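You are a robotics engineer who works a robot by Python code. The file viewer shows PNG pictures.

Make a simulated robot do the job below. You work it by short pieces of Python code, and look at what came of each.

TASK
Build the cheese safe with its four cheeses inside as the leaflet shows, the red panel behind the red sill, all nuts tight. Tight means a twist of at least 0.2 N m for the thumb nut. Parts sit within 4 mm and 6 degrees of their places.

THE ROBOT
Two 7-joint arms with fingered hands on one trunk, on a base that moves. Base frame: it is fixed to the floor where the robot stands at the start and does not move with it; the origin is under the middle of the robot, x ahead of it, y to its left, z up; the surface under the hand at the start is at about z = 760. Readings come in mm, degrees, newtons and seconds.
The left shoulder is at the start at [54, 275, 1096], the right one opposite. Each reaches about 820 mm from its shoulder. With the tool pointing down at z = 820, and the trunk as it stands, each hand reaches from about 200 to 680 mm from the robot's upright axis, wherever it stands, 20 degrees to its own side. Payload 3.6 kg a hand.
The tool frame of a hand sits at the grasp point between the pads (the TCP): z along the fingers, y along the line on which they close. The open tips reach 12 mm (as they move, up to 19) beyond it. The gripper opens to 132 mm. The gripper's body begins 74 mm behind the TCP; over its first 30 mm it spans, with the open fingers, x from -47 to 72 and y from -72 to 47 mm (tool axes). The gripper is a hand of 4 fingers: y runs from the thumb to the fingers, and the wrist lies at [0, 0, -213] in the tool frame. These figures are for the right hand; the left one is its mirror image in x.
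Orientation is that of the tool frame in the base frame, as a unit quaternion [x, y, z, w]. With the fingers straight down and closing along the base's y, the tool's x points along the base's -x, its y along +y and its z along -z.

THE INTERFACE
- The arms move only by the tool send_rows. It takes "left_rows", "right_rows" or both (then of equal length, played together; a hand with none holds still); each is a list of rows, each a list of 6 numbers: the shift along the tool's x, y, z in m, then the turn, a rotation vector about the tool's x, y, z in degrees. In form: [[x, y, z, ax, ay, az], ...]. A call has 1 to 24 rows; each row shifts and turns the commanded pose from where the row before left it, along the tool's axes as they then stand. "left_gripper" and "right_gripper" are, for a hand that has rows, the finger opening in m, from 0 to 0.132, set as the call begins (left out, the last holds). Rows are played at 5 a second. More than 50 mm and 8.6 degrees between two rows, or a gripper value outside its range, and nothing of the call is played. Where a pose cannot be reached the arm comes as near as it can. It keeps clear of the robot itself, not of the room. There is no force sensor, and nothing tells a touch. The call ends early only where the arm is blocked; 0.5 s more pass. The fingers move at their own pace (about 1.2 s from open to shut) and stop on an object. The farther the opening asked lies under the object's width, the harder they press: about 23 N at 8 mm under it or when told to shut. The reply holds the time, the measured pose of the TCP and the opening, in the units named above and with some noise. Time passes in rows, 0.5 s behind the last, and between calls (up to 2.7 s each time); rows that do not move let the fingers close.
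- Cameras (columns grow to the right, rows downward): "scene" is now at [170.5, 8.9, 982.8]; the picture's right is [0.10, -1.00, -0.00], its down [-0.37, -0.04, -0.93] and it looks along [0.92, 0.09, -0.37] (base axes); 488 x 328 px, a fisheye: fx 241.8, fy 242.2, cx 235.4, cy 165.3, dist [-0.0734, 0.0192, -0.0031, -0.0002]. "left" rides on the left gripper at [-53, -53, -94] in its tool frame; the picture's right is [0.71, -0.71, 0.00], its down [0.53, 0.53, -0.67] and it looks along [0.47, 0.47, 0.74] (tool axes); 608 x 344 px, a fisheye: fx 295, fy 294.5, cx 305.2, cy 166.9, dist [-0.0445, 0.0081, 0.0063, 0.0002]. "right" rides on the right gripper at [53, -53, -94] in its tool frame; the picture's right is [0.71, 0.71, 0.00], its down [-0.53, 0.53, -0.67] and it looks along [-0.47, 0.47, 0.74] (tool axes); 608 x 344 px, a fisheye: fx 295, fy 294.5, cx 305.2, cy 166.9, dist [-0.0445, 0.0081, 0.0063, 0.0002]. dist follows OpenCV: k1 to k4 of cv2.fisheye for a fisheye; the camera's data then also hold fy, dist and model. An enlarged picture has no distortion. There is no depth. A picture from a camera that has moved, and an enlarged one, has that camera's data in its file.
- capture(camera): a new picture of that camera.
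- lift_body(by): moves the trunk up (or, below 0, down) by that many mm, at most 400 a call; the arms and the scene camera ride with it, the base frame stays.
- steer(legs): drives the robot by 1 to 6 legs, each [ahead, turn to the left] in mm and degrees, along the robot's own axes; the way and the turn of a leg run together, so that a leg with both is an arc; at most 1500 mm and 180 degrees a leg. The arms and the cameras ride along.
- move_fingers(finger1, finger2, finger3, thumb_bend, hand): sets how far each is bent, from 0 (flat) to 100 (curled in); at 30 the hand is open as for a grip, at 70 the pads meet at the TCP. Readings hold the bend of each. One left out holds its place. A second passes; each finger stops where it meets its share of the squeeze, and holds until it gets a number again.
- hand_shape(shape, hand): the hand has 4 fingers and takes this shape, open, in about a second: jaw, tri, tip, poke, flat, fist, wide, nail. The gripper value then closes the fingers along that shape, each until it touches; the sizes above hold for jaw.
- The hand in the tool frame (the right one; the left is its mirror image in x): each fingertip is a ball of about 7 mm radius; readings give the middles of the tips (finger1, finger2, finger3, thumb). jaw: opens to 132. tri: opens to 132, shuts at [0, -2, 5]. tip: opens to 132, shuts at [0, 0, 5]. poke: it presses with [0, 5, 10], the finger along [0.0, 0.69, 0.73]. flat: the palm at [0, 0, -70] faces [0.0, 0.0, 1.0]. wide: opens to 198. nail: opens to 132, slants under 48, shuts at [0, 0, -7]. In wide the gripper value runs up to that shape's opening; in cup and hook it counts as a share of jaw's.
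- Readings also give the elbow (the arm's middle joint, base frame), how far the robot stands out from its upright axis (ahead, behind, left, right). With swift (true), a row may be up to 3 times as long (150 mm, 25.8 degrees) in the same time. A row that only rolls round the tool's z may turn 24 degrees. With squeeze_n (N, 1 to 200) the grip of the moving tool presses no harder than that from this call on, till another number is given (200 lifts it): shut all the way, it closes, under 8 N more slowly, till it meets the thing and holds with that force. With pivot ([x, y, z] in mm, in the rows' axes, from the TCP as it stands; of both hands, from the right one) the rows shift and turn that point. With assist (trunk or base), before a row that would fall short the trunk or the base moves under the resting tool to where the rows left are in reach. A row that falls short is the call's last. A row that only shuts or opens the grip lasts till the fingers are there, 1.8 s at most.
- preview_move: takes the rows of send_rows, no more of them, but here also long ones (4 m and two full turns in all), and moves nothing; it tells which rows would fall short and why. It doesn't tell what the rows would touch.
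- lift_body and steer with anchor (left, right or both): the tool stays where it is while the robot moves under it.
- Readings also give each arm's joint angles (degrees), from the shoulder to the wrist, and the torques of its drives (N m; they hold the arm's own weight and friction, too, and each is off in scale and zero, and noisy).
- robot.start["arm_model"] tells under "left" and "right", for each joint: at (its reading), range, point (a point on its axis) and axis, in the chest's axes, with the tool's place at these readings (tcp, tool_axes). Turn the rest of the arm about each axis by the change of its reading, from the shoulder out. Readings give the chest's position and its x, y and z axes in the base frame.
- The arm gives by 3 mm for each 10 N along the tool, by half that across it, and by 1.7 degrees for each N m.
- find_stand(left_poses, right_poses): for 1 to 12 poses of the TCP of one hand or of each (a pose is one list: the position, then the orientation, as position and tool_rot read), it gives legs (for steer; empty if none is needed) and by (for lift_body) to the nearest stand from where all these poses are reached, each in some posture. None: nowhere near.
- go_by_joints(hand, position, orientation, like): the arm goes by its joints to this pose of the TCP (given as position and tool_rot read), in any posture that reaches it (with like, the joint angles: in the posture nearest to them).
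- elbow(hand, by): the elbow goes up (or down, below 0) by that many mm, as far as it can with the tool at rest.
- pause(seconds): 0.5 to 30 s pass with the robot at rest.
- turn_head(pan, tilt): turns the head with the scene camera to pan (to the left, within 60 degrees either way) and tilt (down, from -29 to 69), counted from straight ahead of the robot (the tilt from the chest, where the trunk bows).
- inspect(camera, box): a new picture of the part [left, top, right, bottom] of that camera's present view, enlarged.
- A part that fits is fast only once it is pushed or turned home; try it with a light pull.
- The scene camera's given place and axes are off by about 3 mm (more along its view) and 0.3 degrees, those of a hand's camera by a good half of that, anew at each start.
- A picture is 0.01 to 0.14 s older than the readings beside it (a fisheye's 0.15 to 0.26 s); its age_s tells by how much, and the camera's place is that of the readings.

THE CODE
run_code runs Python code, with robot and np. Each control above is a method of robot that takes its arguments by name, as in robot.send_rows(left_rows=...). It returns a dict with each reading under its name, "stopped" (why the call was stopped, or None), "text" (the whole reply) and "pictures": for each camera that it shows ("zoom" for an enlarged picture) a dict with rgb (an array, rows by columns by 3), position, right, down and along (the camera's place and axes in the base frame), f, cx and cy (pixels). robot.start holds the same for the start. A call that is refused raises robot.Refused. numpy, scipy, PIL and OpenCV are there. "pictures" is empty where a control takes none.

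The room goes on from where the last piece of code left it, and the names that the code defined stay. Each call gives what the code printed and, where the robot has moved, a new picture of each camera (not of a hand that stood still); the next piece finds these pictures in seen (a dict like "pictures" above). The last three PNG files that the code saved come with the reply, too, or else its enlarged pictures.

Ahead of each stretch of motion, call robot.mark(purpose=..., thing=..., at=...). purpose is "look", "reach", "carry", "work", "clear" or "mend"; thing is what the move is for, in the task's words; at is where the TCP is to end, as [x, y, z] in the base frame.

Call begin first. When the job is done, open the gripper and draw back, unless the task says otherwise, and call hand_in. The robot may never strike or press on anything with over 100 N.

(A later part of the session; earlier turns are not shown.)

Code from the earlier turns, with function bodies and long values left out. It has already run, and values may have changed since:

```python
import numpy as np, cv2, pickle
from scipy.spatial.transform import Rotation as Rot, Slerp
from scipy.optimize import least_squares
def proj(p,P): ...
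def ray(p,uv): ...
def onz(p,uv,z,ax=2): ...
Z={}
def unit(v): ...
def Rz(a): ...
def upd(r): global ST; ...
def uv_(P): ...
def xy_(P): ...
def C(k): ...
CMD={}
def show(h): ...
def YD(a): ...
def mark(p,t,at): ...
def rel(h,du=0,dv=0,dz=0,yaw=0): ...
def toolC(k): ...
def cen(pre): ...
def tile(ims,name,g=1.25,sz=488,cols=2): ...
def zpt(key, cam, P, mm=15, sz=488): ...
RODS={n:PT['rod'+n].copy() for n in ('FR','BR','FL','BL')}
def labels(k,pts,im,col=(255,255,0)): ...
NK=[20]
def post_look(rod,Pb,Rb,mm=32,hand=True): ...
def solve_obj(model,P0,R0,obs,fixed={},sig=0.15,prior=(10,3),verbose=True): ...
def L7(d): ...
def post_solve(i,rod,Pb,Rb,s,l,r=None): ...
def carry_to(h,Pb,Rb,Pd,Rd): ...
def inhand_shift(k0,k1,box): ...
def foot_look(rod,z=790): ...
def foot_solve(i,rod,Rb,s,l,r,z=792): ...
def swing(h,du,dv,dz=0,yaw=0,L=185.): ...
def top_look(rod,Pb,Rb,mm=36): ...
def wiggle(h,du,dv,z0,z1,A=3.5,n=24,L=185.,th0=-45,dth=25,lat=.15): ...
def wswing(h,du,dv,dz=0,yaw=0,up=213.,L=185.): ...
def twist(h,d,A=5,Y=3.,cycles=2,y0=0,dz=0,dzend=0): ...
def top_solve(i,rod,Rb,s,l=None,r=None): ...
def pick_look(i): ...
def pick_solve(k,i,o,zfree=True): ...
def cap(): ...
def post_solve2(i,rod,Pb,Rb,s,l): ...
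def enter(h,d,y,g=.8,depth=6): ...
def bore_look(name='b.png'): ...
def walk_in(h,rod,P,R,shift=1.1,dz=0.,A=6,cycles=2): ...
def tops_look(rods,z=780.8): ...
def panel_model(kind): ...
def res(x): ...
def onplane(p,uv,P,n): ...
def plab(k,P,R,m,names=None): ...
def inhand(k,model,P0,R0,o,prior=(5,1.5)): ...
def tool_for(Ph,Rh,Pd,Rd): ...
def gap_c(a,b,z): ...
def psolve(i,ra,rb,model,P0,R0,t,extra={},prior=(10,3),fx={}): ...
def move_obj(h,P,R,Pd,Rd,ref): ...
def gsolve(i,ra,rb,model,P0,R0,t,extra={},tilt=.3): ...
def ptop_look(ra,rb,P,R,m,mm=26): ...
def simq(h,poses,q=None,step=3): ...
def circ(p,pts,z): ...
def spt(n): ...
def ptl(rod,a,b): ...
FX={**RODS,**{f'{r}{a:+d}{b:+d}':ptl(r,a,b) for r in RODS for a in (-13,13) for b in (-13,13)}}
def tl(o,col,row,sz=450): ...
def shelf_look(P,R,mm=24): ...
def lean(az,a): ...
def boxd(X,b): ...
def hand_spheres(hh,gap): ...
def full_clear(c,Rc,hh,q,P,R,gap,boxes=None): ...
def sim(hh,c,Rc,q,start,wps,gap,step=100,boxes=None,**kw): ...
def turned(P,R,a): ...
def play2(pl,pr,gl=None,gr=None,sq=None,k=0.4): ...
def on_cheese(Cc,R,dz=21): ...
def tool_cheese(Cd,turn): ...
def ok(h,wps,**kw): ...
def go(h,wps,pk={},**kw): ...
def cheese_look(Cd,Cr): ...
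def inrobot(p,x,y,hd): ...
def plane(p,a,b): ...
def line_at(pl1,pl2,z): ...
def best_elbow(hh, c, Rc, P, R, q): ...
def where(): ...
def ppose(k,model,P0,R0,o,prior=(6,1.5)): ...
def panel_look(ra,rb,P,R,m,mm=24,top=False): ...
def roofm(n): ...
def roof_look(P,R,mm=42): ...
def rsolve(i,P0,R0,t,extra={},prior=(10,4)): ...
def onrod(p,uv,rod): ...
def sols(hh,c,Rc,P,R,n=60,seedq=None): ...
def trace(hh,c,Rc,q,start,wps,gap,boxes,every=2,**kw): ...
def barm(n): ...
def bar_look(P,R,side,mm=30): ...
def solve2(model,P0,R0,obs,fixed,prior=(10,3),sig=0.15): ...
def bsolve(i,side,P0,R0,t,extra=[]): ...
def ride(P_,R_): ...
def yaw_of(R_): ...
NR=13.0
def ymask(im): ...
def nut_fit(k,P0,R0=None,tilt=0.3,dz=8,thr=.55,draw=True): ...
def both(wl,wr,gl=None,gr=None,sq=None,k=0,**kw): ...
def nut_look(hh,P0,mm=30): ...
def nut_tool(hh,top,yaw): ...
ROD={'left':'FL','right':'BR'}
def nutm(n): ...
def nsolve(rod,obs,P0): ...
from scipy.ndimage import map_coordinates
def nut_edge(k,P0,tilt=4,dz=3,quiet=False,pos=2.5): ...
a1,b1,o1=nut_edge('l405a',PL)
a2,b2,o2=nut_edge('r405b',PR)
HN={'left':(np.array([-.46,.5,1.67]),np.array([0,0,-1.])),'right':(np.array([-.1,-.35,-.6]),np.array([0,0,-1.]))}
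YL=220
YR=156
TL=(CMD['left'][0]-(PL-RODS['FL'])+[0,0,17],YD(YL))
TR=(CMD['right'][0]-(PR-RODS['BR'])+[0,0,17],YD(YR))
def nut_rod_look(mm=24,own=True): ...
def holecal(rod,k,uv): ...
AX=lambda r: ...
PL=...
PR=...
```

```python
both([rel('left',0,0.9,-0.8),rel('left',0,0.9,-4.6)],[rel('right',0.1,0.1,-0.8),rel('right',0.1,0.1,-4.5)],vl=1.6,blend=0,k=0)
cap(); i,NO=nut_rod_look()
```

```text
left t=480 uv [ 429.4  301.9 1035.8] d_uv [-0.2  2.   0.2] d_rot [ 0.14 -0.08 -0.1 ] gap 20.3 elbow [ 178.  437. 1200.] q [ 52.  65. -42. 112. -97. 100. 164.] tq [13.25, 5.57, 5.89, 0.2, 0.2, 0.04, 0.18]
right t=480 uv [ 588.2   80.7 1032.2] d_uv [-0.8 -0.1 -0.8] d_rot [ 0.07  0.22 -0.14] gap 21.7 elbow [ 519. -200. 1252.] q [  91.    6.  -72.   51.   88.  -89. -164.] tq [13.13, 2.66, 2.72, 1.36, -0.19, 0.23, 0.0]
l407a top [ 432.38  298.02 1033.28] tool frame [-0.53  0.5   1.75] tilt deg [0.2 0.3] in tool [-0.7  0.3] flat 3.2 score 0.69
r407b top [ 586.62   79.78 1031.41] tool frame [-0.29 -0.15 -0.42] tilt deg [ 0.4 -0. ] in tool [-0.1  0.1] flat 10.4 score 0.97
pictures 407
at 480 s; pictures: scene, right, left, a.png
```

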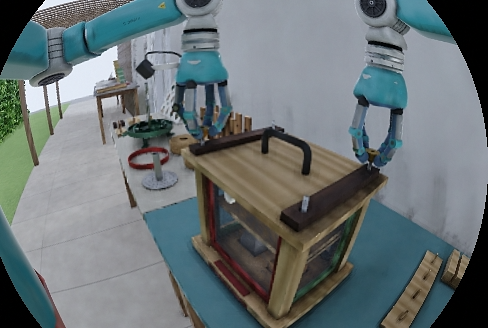

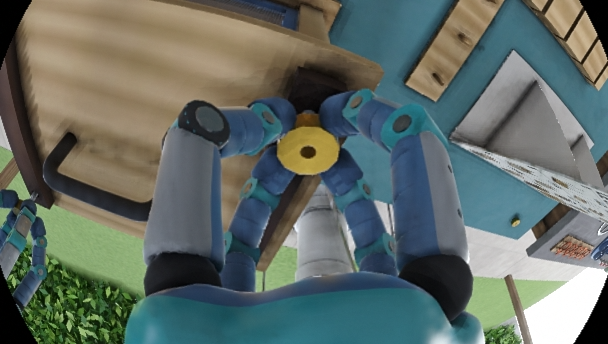

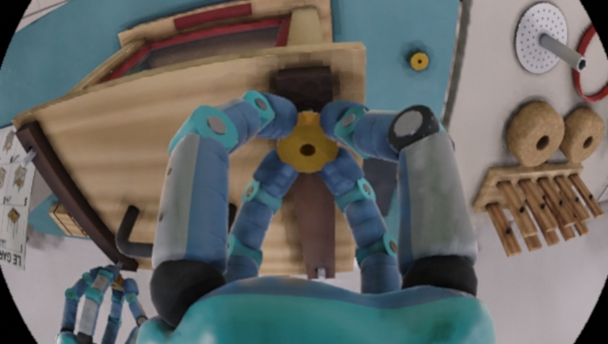

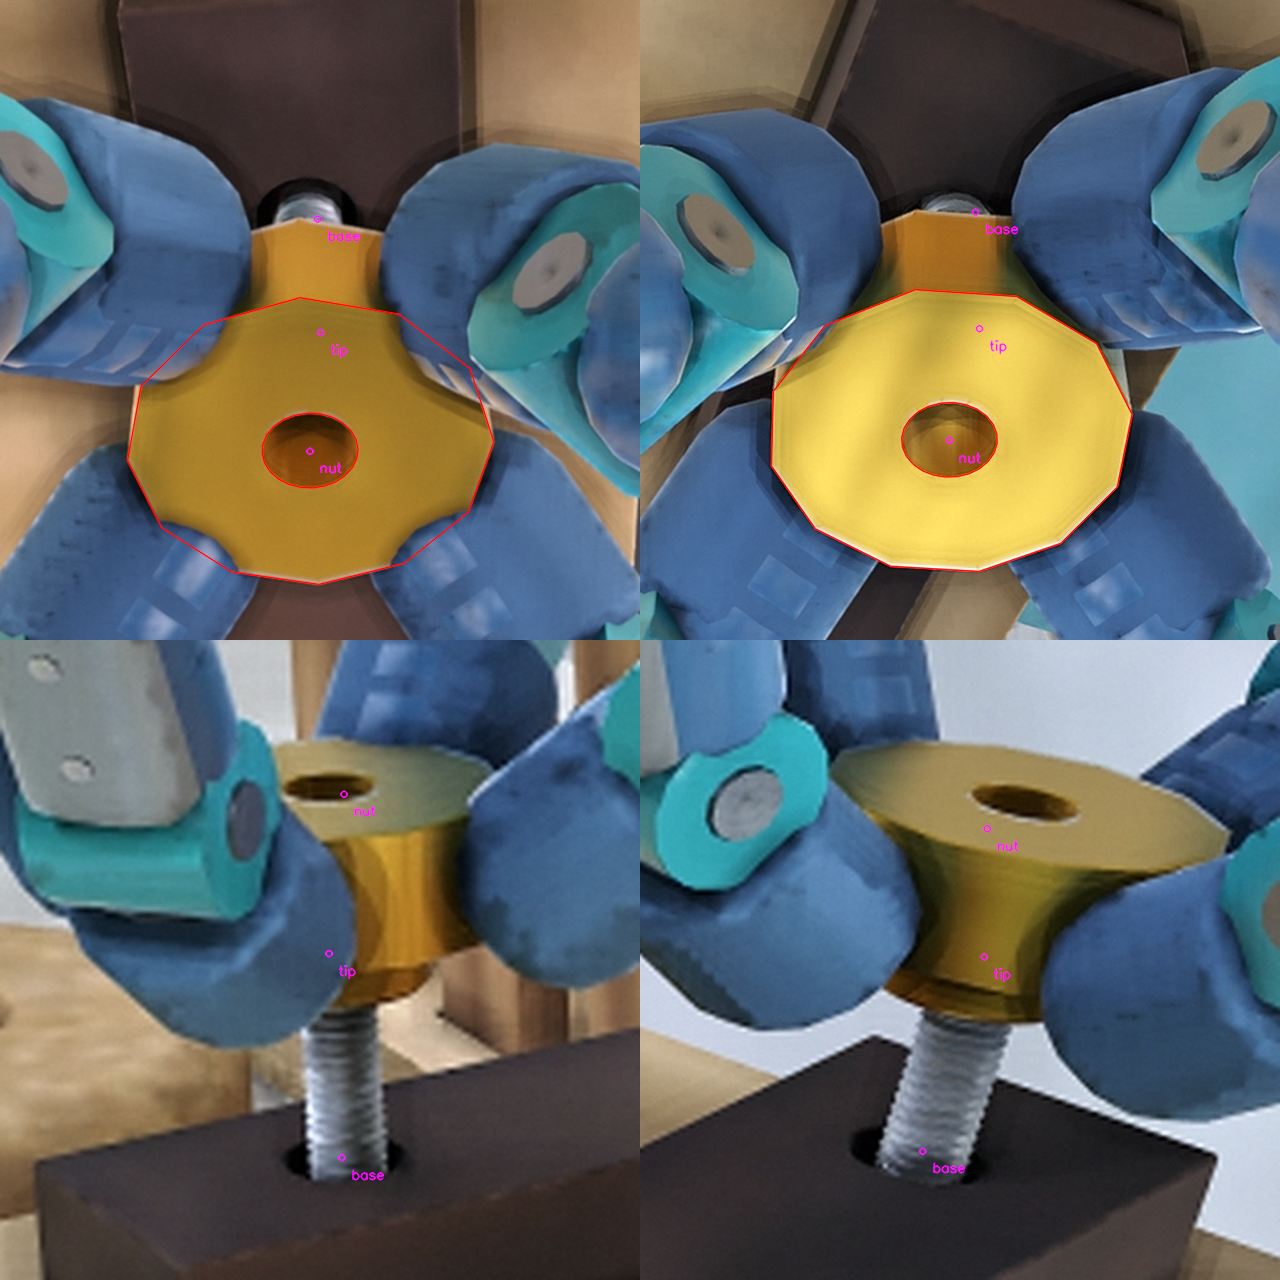

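```python
PL=nsolve('FL',[('l407a','c',(310,451)),('l407a','FLhole',(307,220)),('l407a',AX('FL'),(309,215)),('s407a','c',(328,147)),('s407a','FLholeS',(345,520)),('s407a',AX('FL'),(341,385))],RODS['FL']+[0,0,12])
PR=nsolve('BR',[('r407b','c',(309,440)),('r407b','BRhole',(304,234)),('s407b','c',(385,163)),('s407b','BRholeS',(278,513)),('s407b',AX('BR'),(322,390))],RODS['BR']+[0,0,12])
```

```text
sd [0.2  0.23 0.24 1.   1.   1.  ] off: []
FL nut top from rod tip [ 0.3  -0.21 12.64]
sd [0.28 0.2  0.2  1.   1.   1.  ] off: []
BR nut top from rod tip [-0.22  0.27 11.49]
at 480 s; pictures: none, as the robot has not moved
```

```python
both([rel('left',-0.2,0.1,-4.0)],[rel('right',0.1,-0.2,-3.0)],vl=1.4,blend=0,k=0)
cap(); i,NO=nut_rod_look()
```

```text
left t=481 uv [ 430.1  301.1 1031.6] d_uv [0.8 1.  0. ] d_rot [ 0.14 -0.08 -0.1 ] gap 20.3 elbow [ 179.  433. 1200.] q [ 51.  65. -42. 112. -98. 100. 164.] tq [12.6, 5.56, 5.93, 0.11, 0.23, 0.02, 0.22]
right t=481 uv [ 588.8   79.2 1030. ] d_uv [-0.4 -1.5 -0. ] d_rot [ 0.07  0.22 -0.14] gap 21.7 elbow [ 521. -205. 1255.] q [  92.    6.  -74.   52.   89.  -88. -164.] tq [12.62, 2.02, 2.68, 1.21, -0.11, 0.09, 0.0]
l408a top [ 431.92  299.84 1029.78] tool frame [-0.73  0.31  1.37] tilt deg [ 0.4 -0.7] in tool [-0.  -0.7] flat 3.8 score 0.69
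r408b top [ 586.89   79.21 1030.24] tool frame [-0.28 -0.15 -0.48] tilt deg [ 0.3 -0.1] in tool [-0.1 -0. ] flat 10.4 score 0.96
pictures 408
at 481 s; pictures: scene, left, a.png
```

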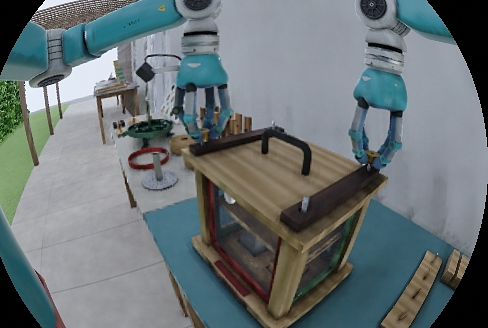

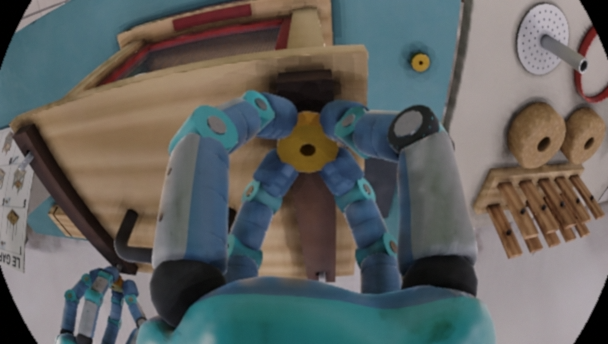

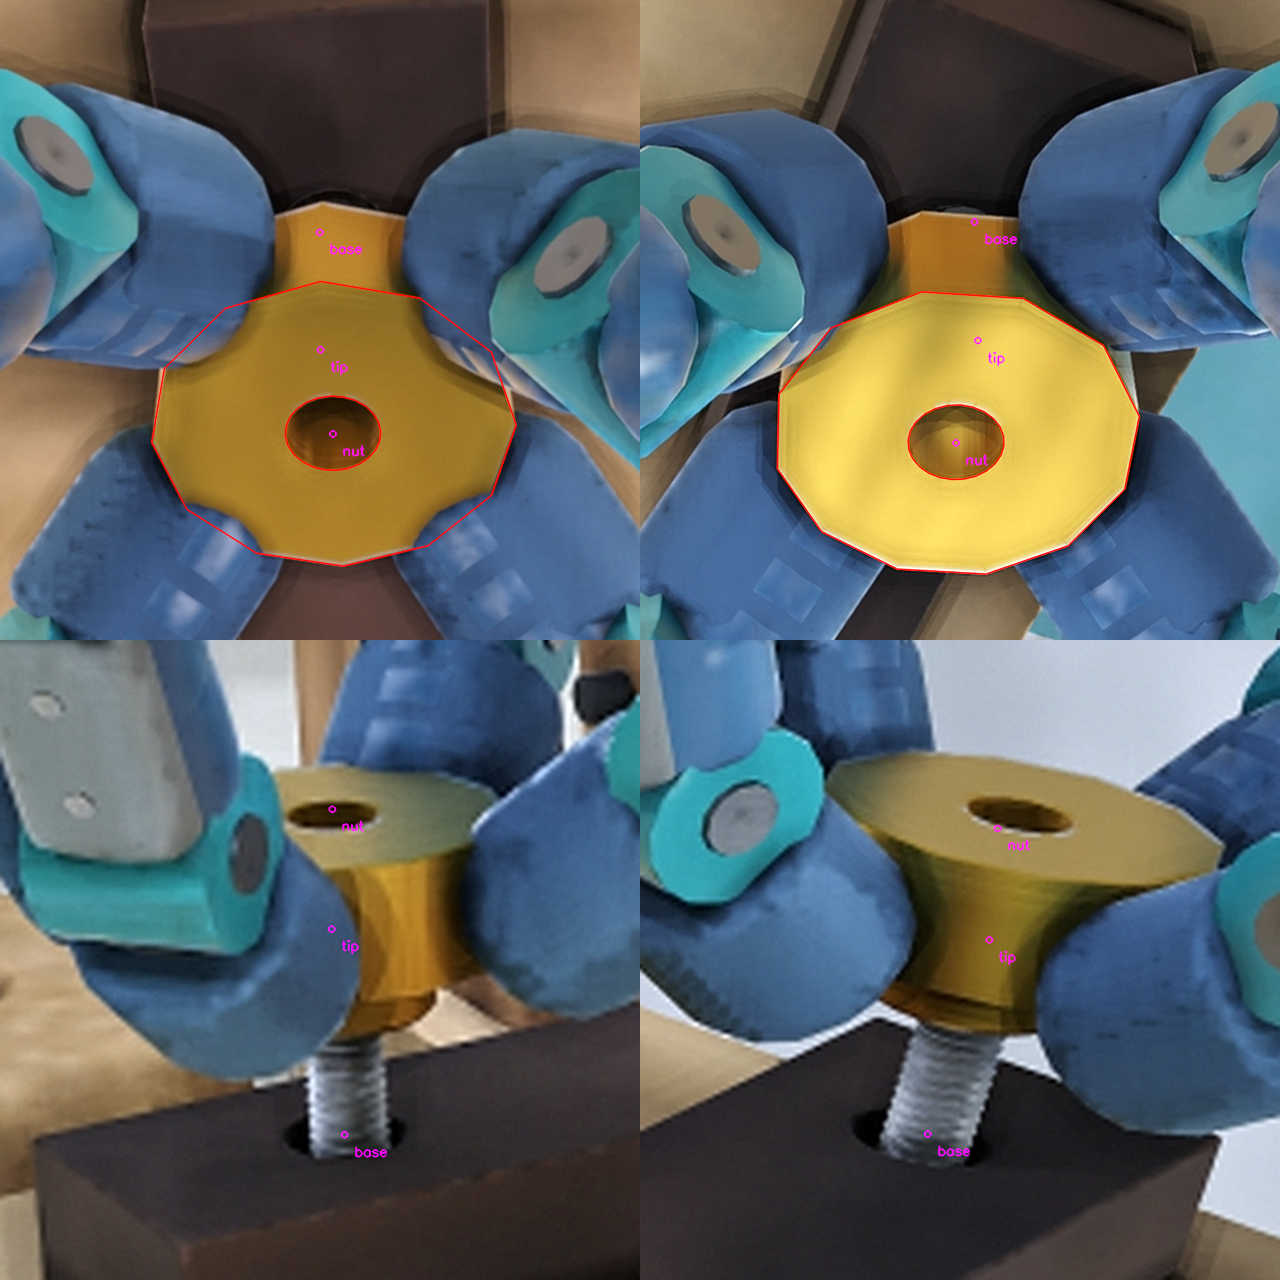

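```python
both([rel('left',0,0,-2.2)],[rel('right',0,0,-2.8)],vl=1.4,blend=0,k=0)
cap(); i,NO=nut_rod_look()
```

```text
left t=482 uv [ 430.1  301.6 1030.1] d_uv [0.8 1.6 0.7] d_rot [ 0.14 -0.08 -0.1 ] gap 20.3 elbow [ 176.  433. 1200.] q [ 51.  65. -42. 112. -98. 100. 164.] tq [12.66, 6.24, 5.86, -0.11, 0.19, 0.0, 0.2]
right t=482 uv [ 587.8   81.4 1027.1] d_uv [-1.4  0.7 -0.1] d_rot [-0.04  0.25 -0.14] gap 21.7 elbow [ 520. -200. 1255.] q [  92.    5.  -74.   51.   89.  -88. -164.] tq [12.74, 1.73, 2.74, 1.32, -0.17, 0.8, 0.01]
l409a top [ 431.06  300.91 1027.39] tool frame [-0.65  0.34  1.48] tilt deg [0.4 0.2] in tool [-0.7  0.1] flat 3.2 score 0.68
r409b top [ 586.57   79.47 1027.7 ] tool frame [-0.2  -0.1  -0.61] tilt deg [0.5 0.2] in tool [-0.1  0.4] flat 10.5 score 0.98
pictures 409
at 482 s; pictures: scene, a.png
```

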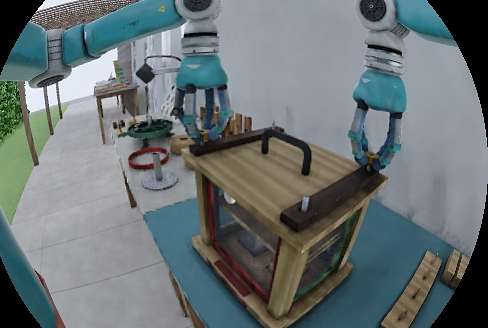

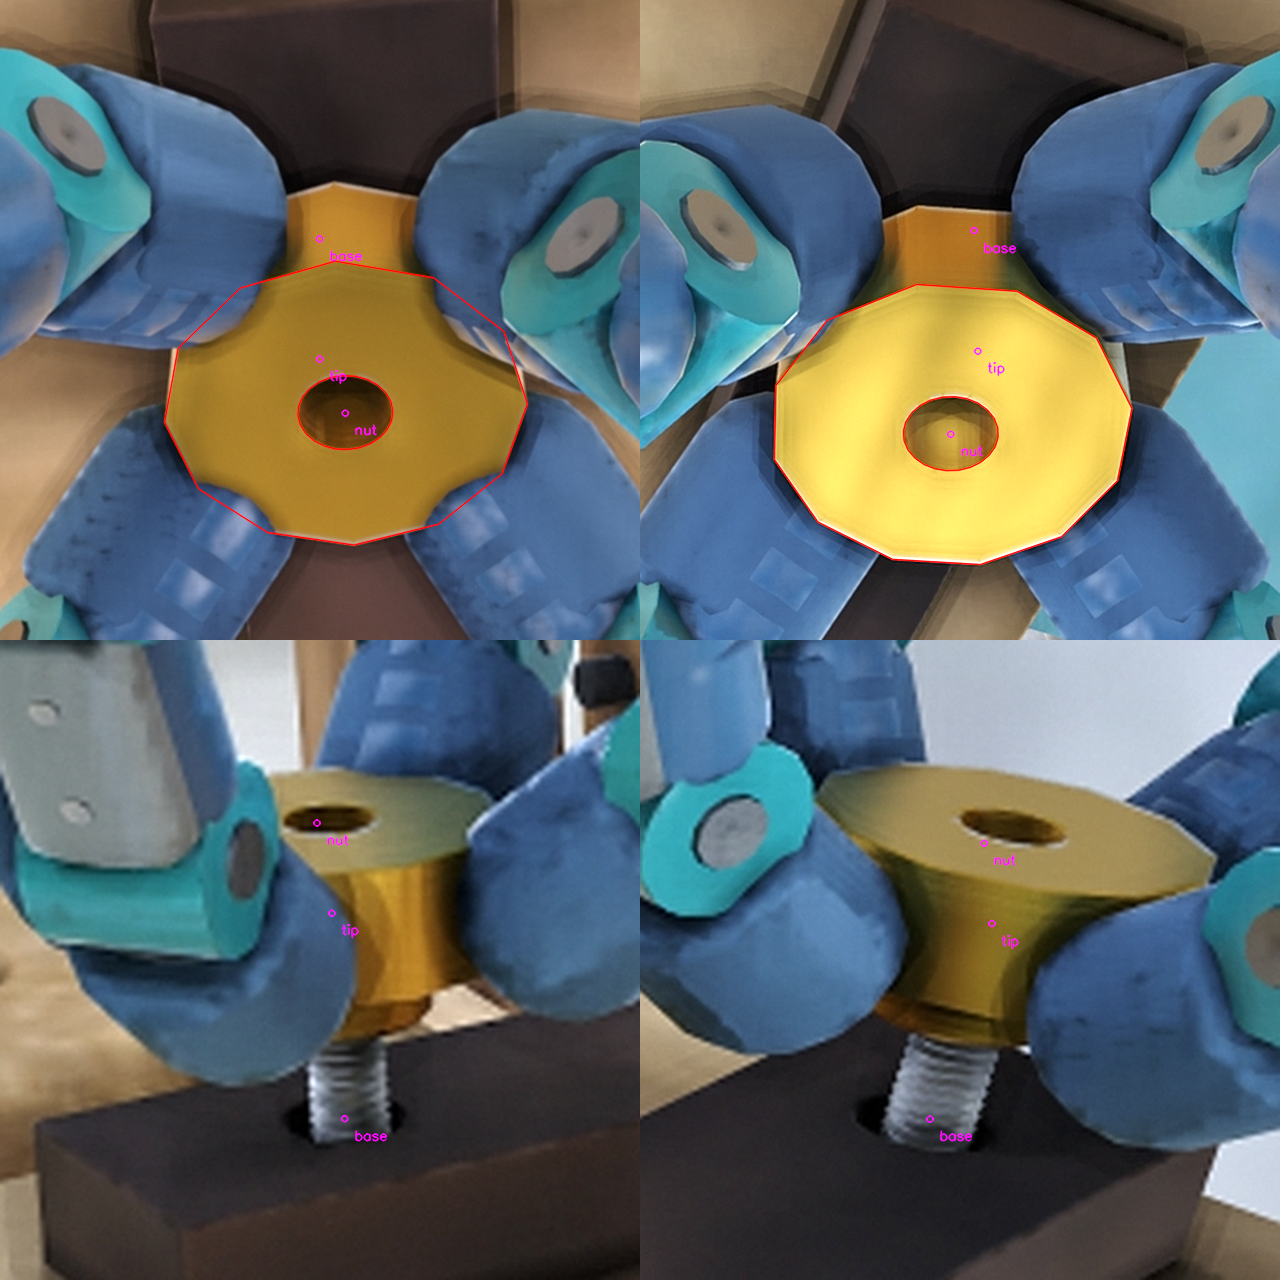

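```python
both([rel('left',0,0,-3.5)],[rel('right',0,0,-3.2)],vl=1.4,blend=0,k=0)
cap(); i,NO=nut_rod_look()
```

```text
left t=483 uv [ 429.3  300.  1026.4] d_uv [-0.  -0.   0.5] d_rot [ 0.14 -0.08  0.05] gap 20.4 elbow [ 178.  434. 1197.] q [ 51.  65. -42. 112. -98. 100. 164.] tq [12.96, 5.49, 5.9, 0.07, 0.24, 0.04, 0.2]
right t=483 uv [ 588.3   80.4 1024.3] d_uv [-0.9 -0.3  0.3] d_rot [-0.04  0.25 -0.14] gap 21.7 elbow [ 517. -199. 1250.] q [  91.    5.  -74.   51.   89.  -88. -164.] tq [12.9, 1.81, 2.8, 1.36, -0.12, 0.74, -0.02]
l410a top [ 431.28  299.46 1024.48] tool frame [-0.8   0.35  1.44] tilt deg [-0.3 -0.4] in tool [0.3 0. ] flat 3.9 score 0.7
r410b top [ 586.6    79.13 1025.04] tool frame [-0.18 -0.08 -0.65] tilt deg [0.6 0.3] in tool [-0.1  0.4] flat 10.8 score 0.97
pictures 410
at 483 s; pictures: scene, left, a.png
```

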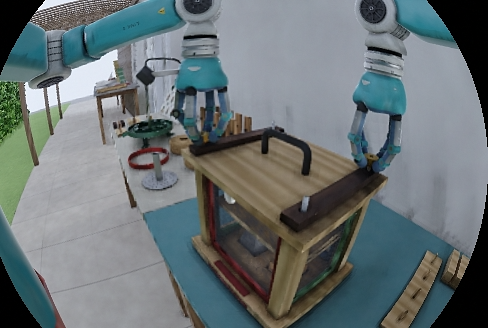

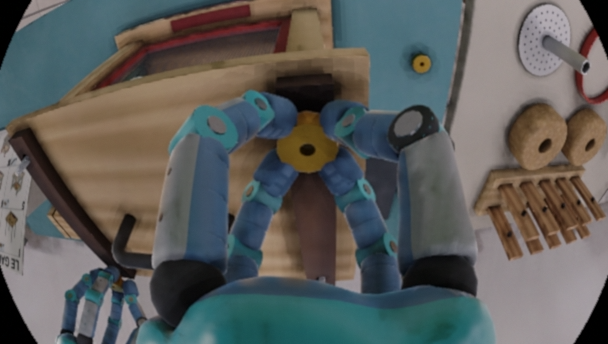

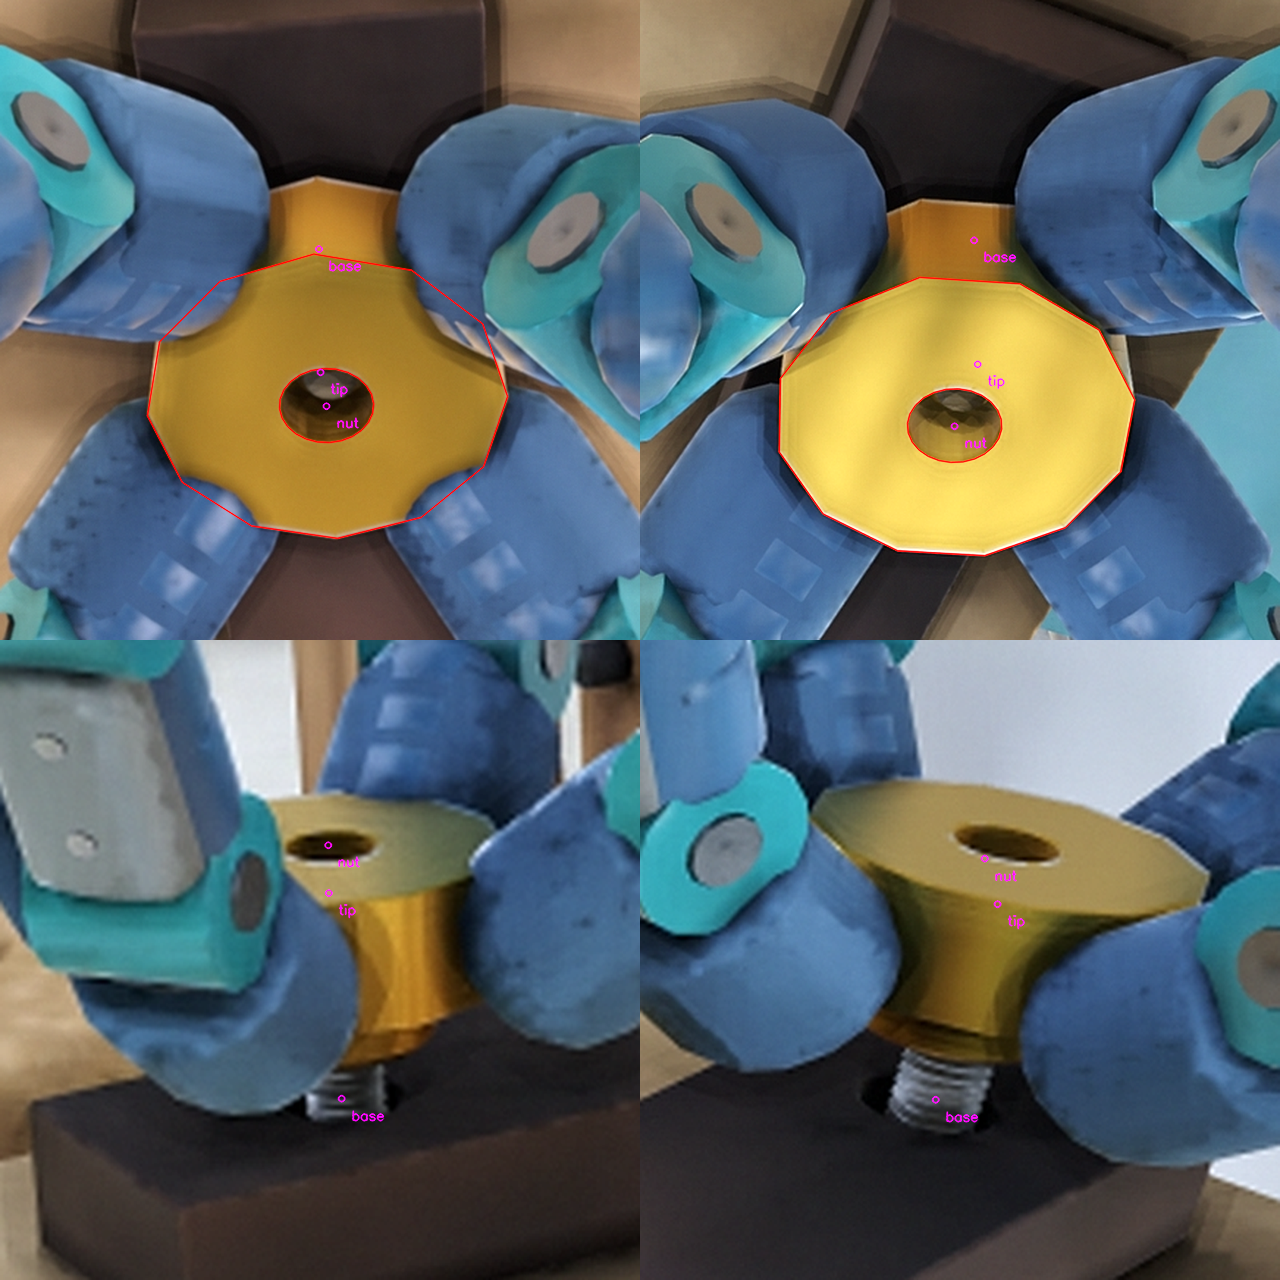

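```python
both([rel('left',0,0,-3.0)],[rel('right',0,0,-3.2)],vl=1.2,blend=0,k=0)
cap(); i,NO=nut_rod_look()
```

```text
left t=485 uv [ 429.8  301.4 1024.2] d_uv [0.4 1.4 1.3] d_rot [ 0.14 -0.08 -0.1 ] gap 20.3 elbow [ 174.  433. 1199.] q [ 50.  65. -43. 112. -99.  99. 163.] tq [11.84, 5.27, 4.9, -0.04, 0.39, 0.24, 0.19]
right t=485 uv [ 588.6   79.9 1022. ] d_uv [-0.6 -0.7  1.2] d_rot [ 0.07  0.22 -0.14] gap 21.7 elbow [ 517. -201. 1248.] q [  91.    5.  -74.   51.   88.  -87. -164.] tq [12.99, 1.79, 2.8, 2.03, 0.06, 0.56, 0.01]
l411a top [ 430.97  298.93 1022.93] tool frame [-0.72  0.35  1.21] tilt deg [0.1 0.8] in tool [-0.7  0.7] flat 2.7 score 0.69
r411b top [ 586.71   79.04 1021.96] tool frame [-0.2  -0.03 -0.56] tilt deg [ 0.2 -0. ] in tool [0.2 0.1] flat 11.0 score 0.96
pictures 411
at 485 s; pictures: scene, a.png
```

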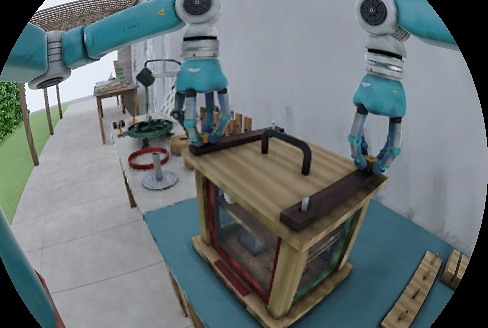

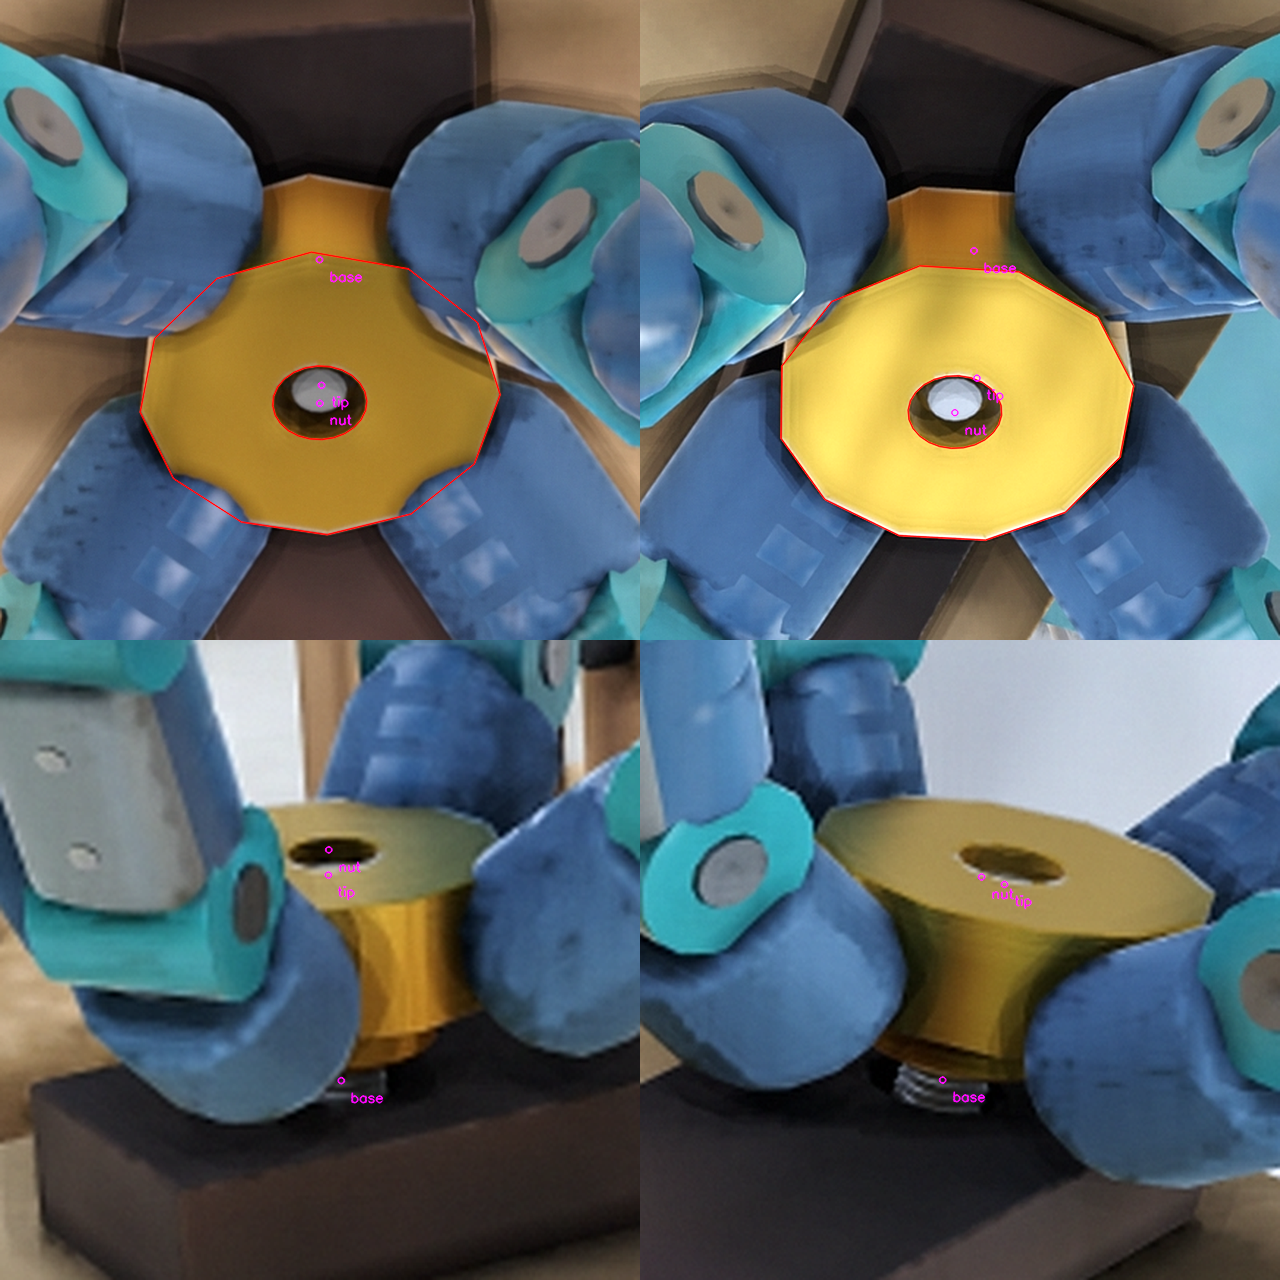

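```python
def rollp(hh,tot,n=None):
    P_,R_=CMD[hh]; n=n or int(np.ceil(abs(tot)/23.8)); return [(P_,R_@Rz(tot*(j+1)/n)) for j in range(n)]
def roll(tl,tr,gl=None,gr=None,sq=None,n=None):
    n=n or int(np.ceil(max(abs(tl or 0),abs(tr or 0))/23.8)); a={}
    for hh,t,g in (('left',tl,gl),('right',tr,gr)):
        if t is not None:
            a[hh+'_rows']=[[0,0,0,0,0,t/n]]*n
            if g is not None: a[hh+'_gripper']=g/1000
    if sq is not None: a['squeeze_n']=sq
    r=upd(robot.send_rows(**a))
    if r.get('stopped') or 'short' in r['text']: print(r['text'][:700]); raise RuntimeError('stopped')
    for hh,t in (('left',tl),('right',tr)):
        if t is not None: CMD[hh]=(CMD[hh][0],CMD[hh][1]@Rz(t)); show(hh)
for hh in ('left','right'): print(robot.preview_move(**{hh+'_rows':[[0,0,0,0,0,23.3]]*14})['text'][:200])
mark('work','thumb nuts',CMD['right'][0])
roll(326,326,n=16)
cap(); i,NO=nut_rod_look()
```

```text
every row is in reach
left fingertips at the last pose, as now bent (base frame): [[369.0, 354.0, 1018.0], [387.0, 369.0, 1018.0], [373.0, 385.0, 1018.0], [356.0, 372.0, 1018.0]]
every row is in reach
right fingertips at the last pose, as now bent (base frame): [[581.0, 187.0, 1016.0], [570.0, 166.0, 1016.0], [551.0, 176.0, 1016.0], [560.0, 196.0, 1017.0]]
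left t=488 uv [ 431.6  301.7 1022.9] d_uv [2.2 1.7 0. ] d_rot [-0.26 -0.02 -0.16] gap 20.6 elbow [ 173.  436. 1229.] q [  57.   70.  -53.  112.  -94.   92. -162.] tq [12.94, 4.45, 6.54, 0.18, 0.44, -0.51, 0.2]
right t=488 uv [ 589.1   80.2 1021.5] d_uv [-0.1 -0.4  0.7] d_rot [-0.23 -0.11 -0.08] gap 21.9 elbow [ 515. -199. 1241.] q [ 90.   5. -71.  51.  85. -89. 162.] tq [12.96, 1.05, 3.25, 3.26, 0.15, 1.34, 0.05]
l412a top [ 433.05  299.85 1021.85] tool frame [-0.84  0.14  1.29] tilt deg [ 0.1 -0.2] in tool [ 0.3 -0.1] flat 4.8 score 0.69
r412b top [ 588.4    78.1  1021.39] tool frame [-0.39  0.21 -0.56] tilt deg [ 0.1 -0. ] in tool [-0.2 -0.4] flat 12.6 score 0.95
pictures 412
at 488 s; pictures: scene, right, left, a.png
```

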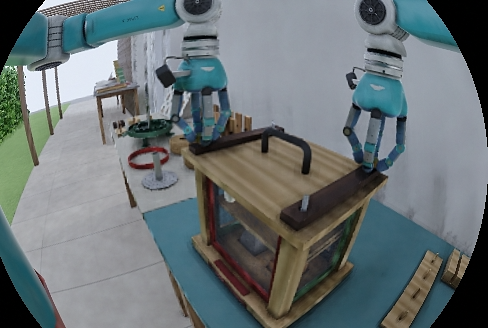

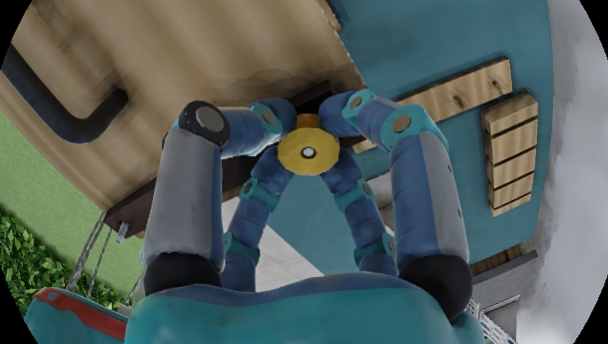

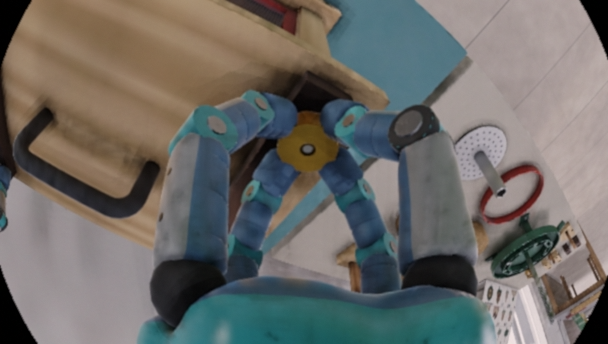

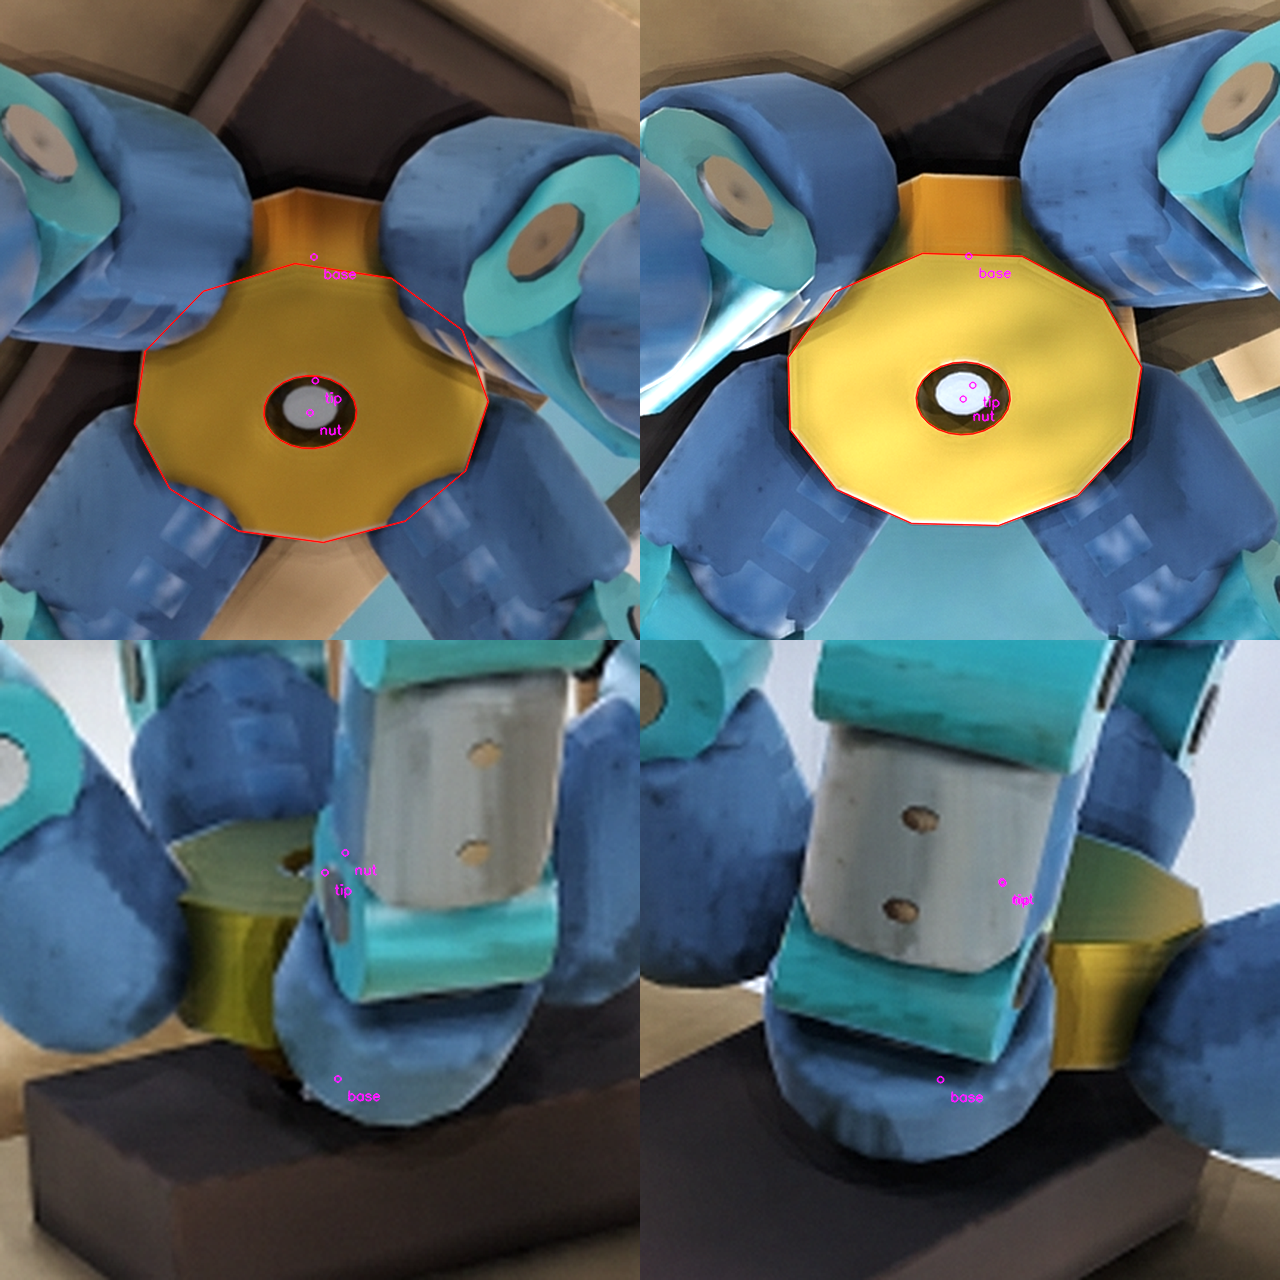

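```python
def rowscall(spec,sq=None):
    """spec[hand]=(grip,shift in table frame or None,roll degrees); a still row lets the fingers finish first"""
    n=int(np.ceil(max(abs(s[2]) for s in spec.values())/23.8)); a={}; new={}
    anyshift=any(s[1] is not None for s in spec.values())
    for hh,(g,sh,t) in spec.items():
        P_,R_=CMD[hh]; rows=[[0]*6]; d=xy_(sh) if sh is not None else np.zeros(3)
        if anyshift: rows.append(list((d@R_)/1000)+[0,0,0])
        rows+=[[0,0,0,0,0,t/max(n,1)]]*n; a[hh+'_rows']=rows; a[hh+'_gripper']=g/1000; new[hh]=(P_+d,R_@Rz(t))
    if sq is not None: a['squeeze_n']=sq
    r=upd(robot.send_rows(**a))
    if r.get('stopped') or 'short' in r['text']: print(r['text'][:700]); raise RuntimeError('stopped')
    for hh in spec: CMD[hh]=new[hh]; show(hh)
rowscall({'left':(38,[0,0,0.8],-328),'right':(38,[0,0,2.3],-320)})
cap(); i,NO=nut_rod_look()
for hh in NO: print(hh,'nut from tool',uv_(NO[hh][0]-toolC(NO[hh][2])[0]).round(2))
```

```text
left t=493 uv [ 430.7  300.8 1024.7] d_uv [1.3 0.7 1. ] d_rot [ 0.14 -0.08  0.05] gap 37.3 elbow [ 176.  436. 1196.] q [ 51.  65. -43. 112. -98.  99. 166.] tq [12.3, 6.11, 5.95, 0.41, 0.34, -0.06, 0.14]
right t=493 uv [ 586.8   81.  1023. ] d_uv [-2.4  0.4 -0.1] d_rot [-0.07  0.15 -0.15] gap 38.8 elbow [ 517. -200. 1246.] q [  91.    5.  -74.   51.   88.  -88. -158.] tq [12.91, 2.5, 2.45, 1.09, -0.21, 0.03, 0.03]
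l413a top [ 432.12  299.13 1023.08] tool frame [-0.88  0.16  1.94] tilt deg [0.1 0. ] in tool [-0.3  0.1] flat 5.6 score 0.9
r413b top [ 588.25   81.04 1026.21] tool frame [ 2.36 -2.2  -3.27] tilt deg [ 0.4 -2.2] in tool [-1.2 -1.9] flat -9.3 score 0.4
pictures 413
left nut from tool [-0.55 -0.7  -1.95]
right nut from tool [3.16 0.73 3.25]
at 493 s; pictures: scene, right, left, a.png
```

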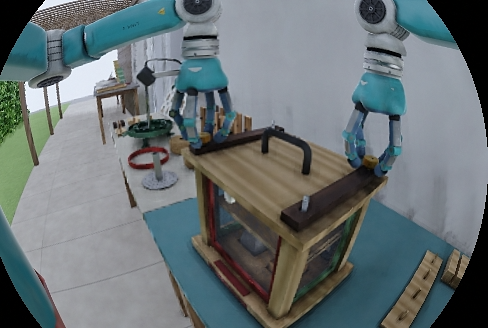

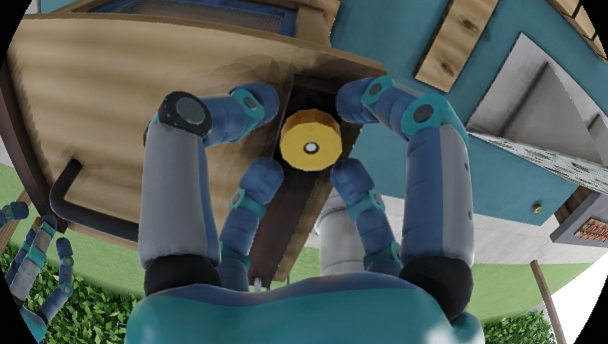

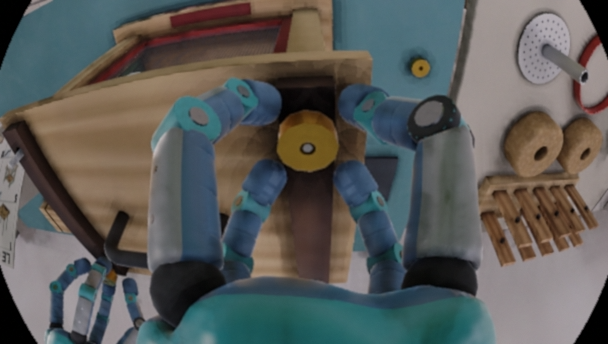

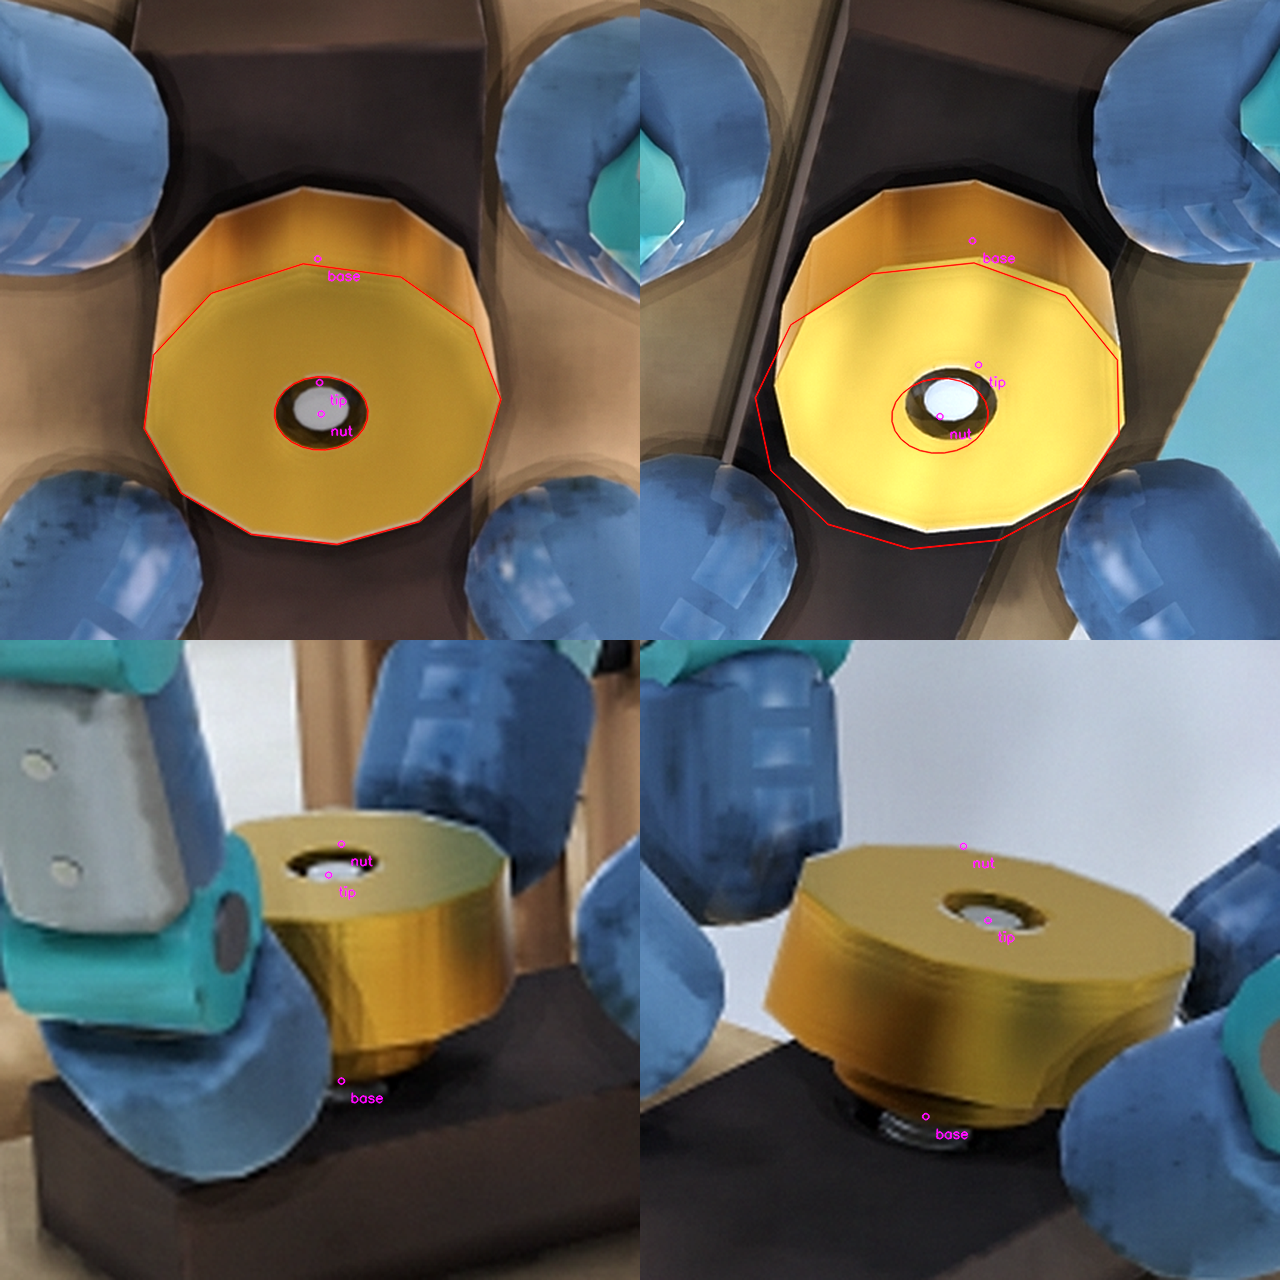

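```python
_ne=nut_edge
def nut_edge2(k,P0,**kw):
    p=C(k); im=cv2.GaussianBlur(Z[k]['rgb'].astype(np.float32),(0,0),6); u,v=proj(p,P0)[0]; Y,X=np.mgrid[:im.shape[0],:im.shape[1]]
    s=np.where(np.hypot(X-u,Y-v)<55,im[...,2],-1); j=np.unravel_index(s.argmax(),s.shape); cands=[P0]
    if s.max()>1.5*np.median(s[s>0]): cands.append(onz(p,(j[1],j[0]+3),P0[2]-1.0))
    return _ne(k,cands[-1],**kw)
nut_edge=nut_edge2
for hh in ('left','right'):
    k=NO[hh][2]; Pt,Rt=toolC(k); a,b,o=nut_edge(k,Pt+Rt@np.array([0,0,1.5])); HN[hh]=((a-Pt)@Rt,HN[hh][1]); print(hh,'nut from tool',uv_(a-Pt).round(2))
```

```text
l413a top [ 432.1   299.14 1023.11] tool frame [-0.89  0.14  1.91] tilt deg [0.1 0.2] in tool [-0.4  0.1] flat 5.6 score 0.9
left nut from tool [-0.56 -0.7  -1.92]
r413b top [ 586.07   79.52 1021.78] tool frame [1.25 0.19 1.18] tilt deg [0.  0.2] in tool [ 0.3 -0.1] flat -7.9 score 0.97
right nut from tool [ 0.98 -0.79 -1.18]
at 493 s; pictures: none, as the robot has not moved
```

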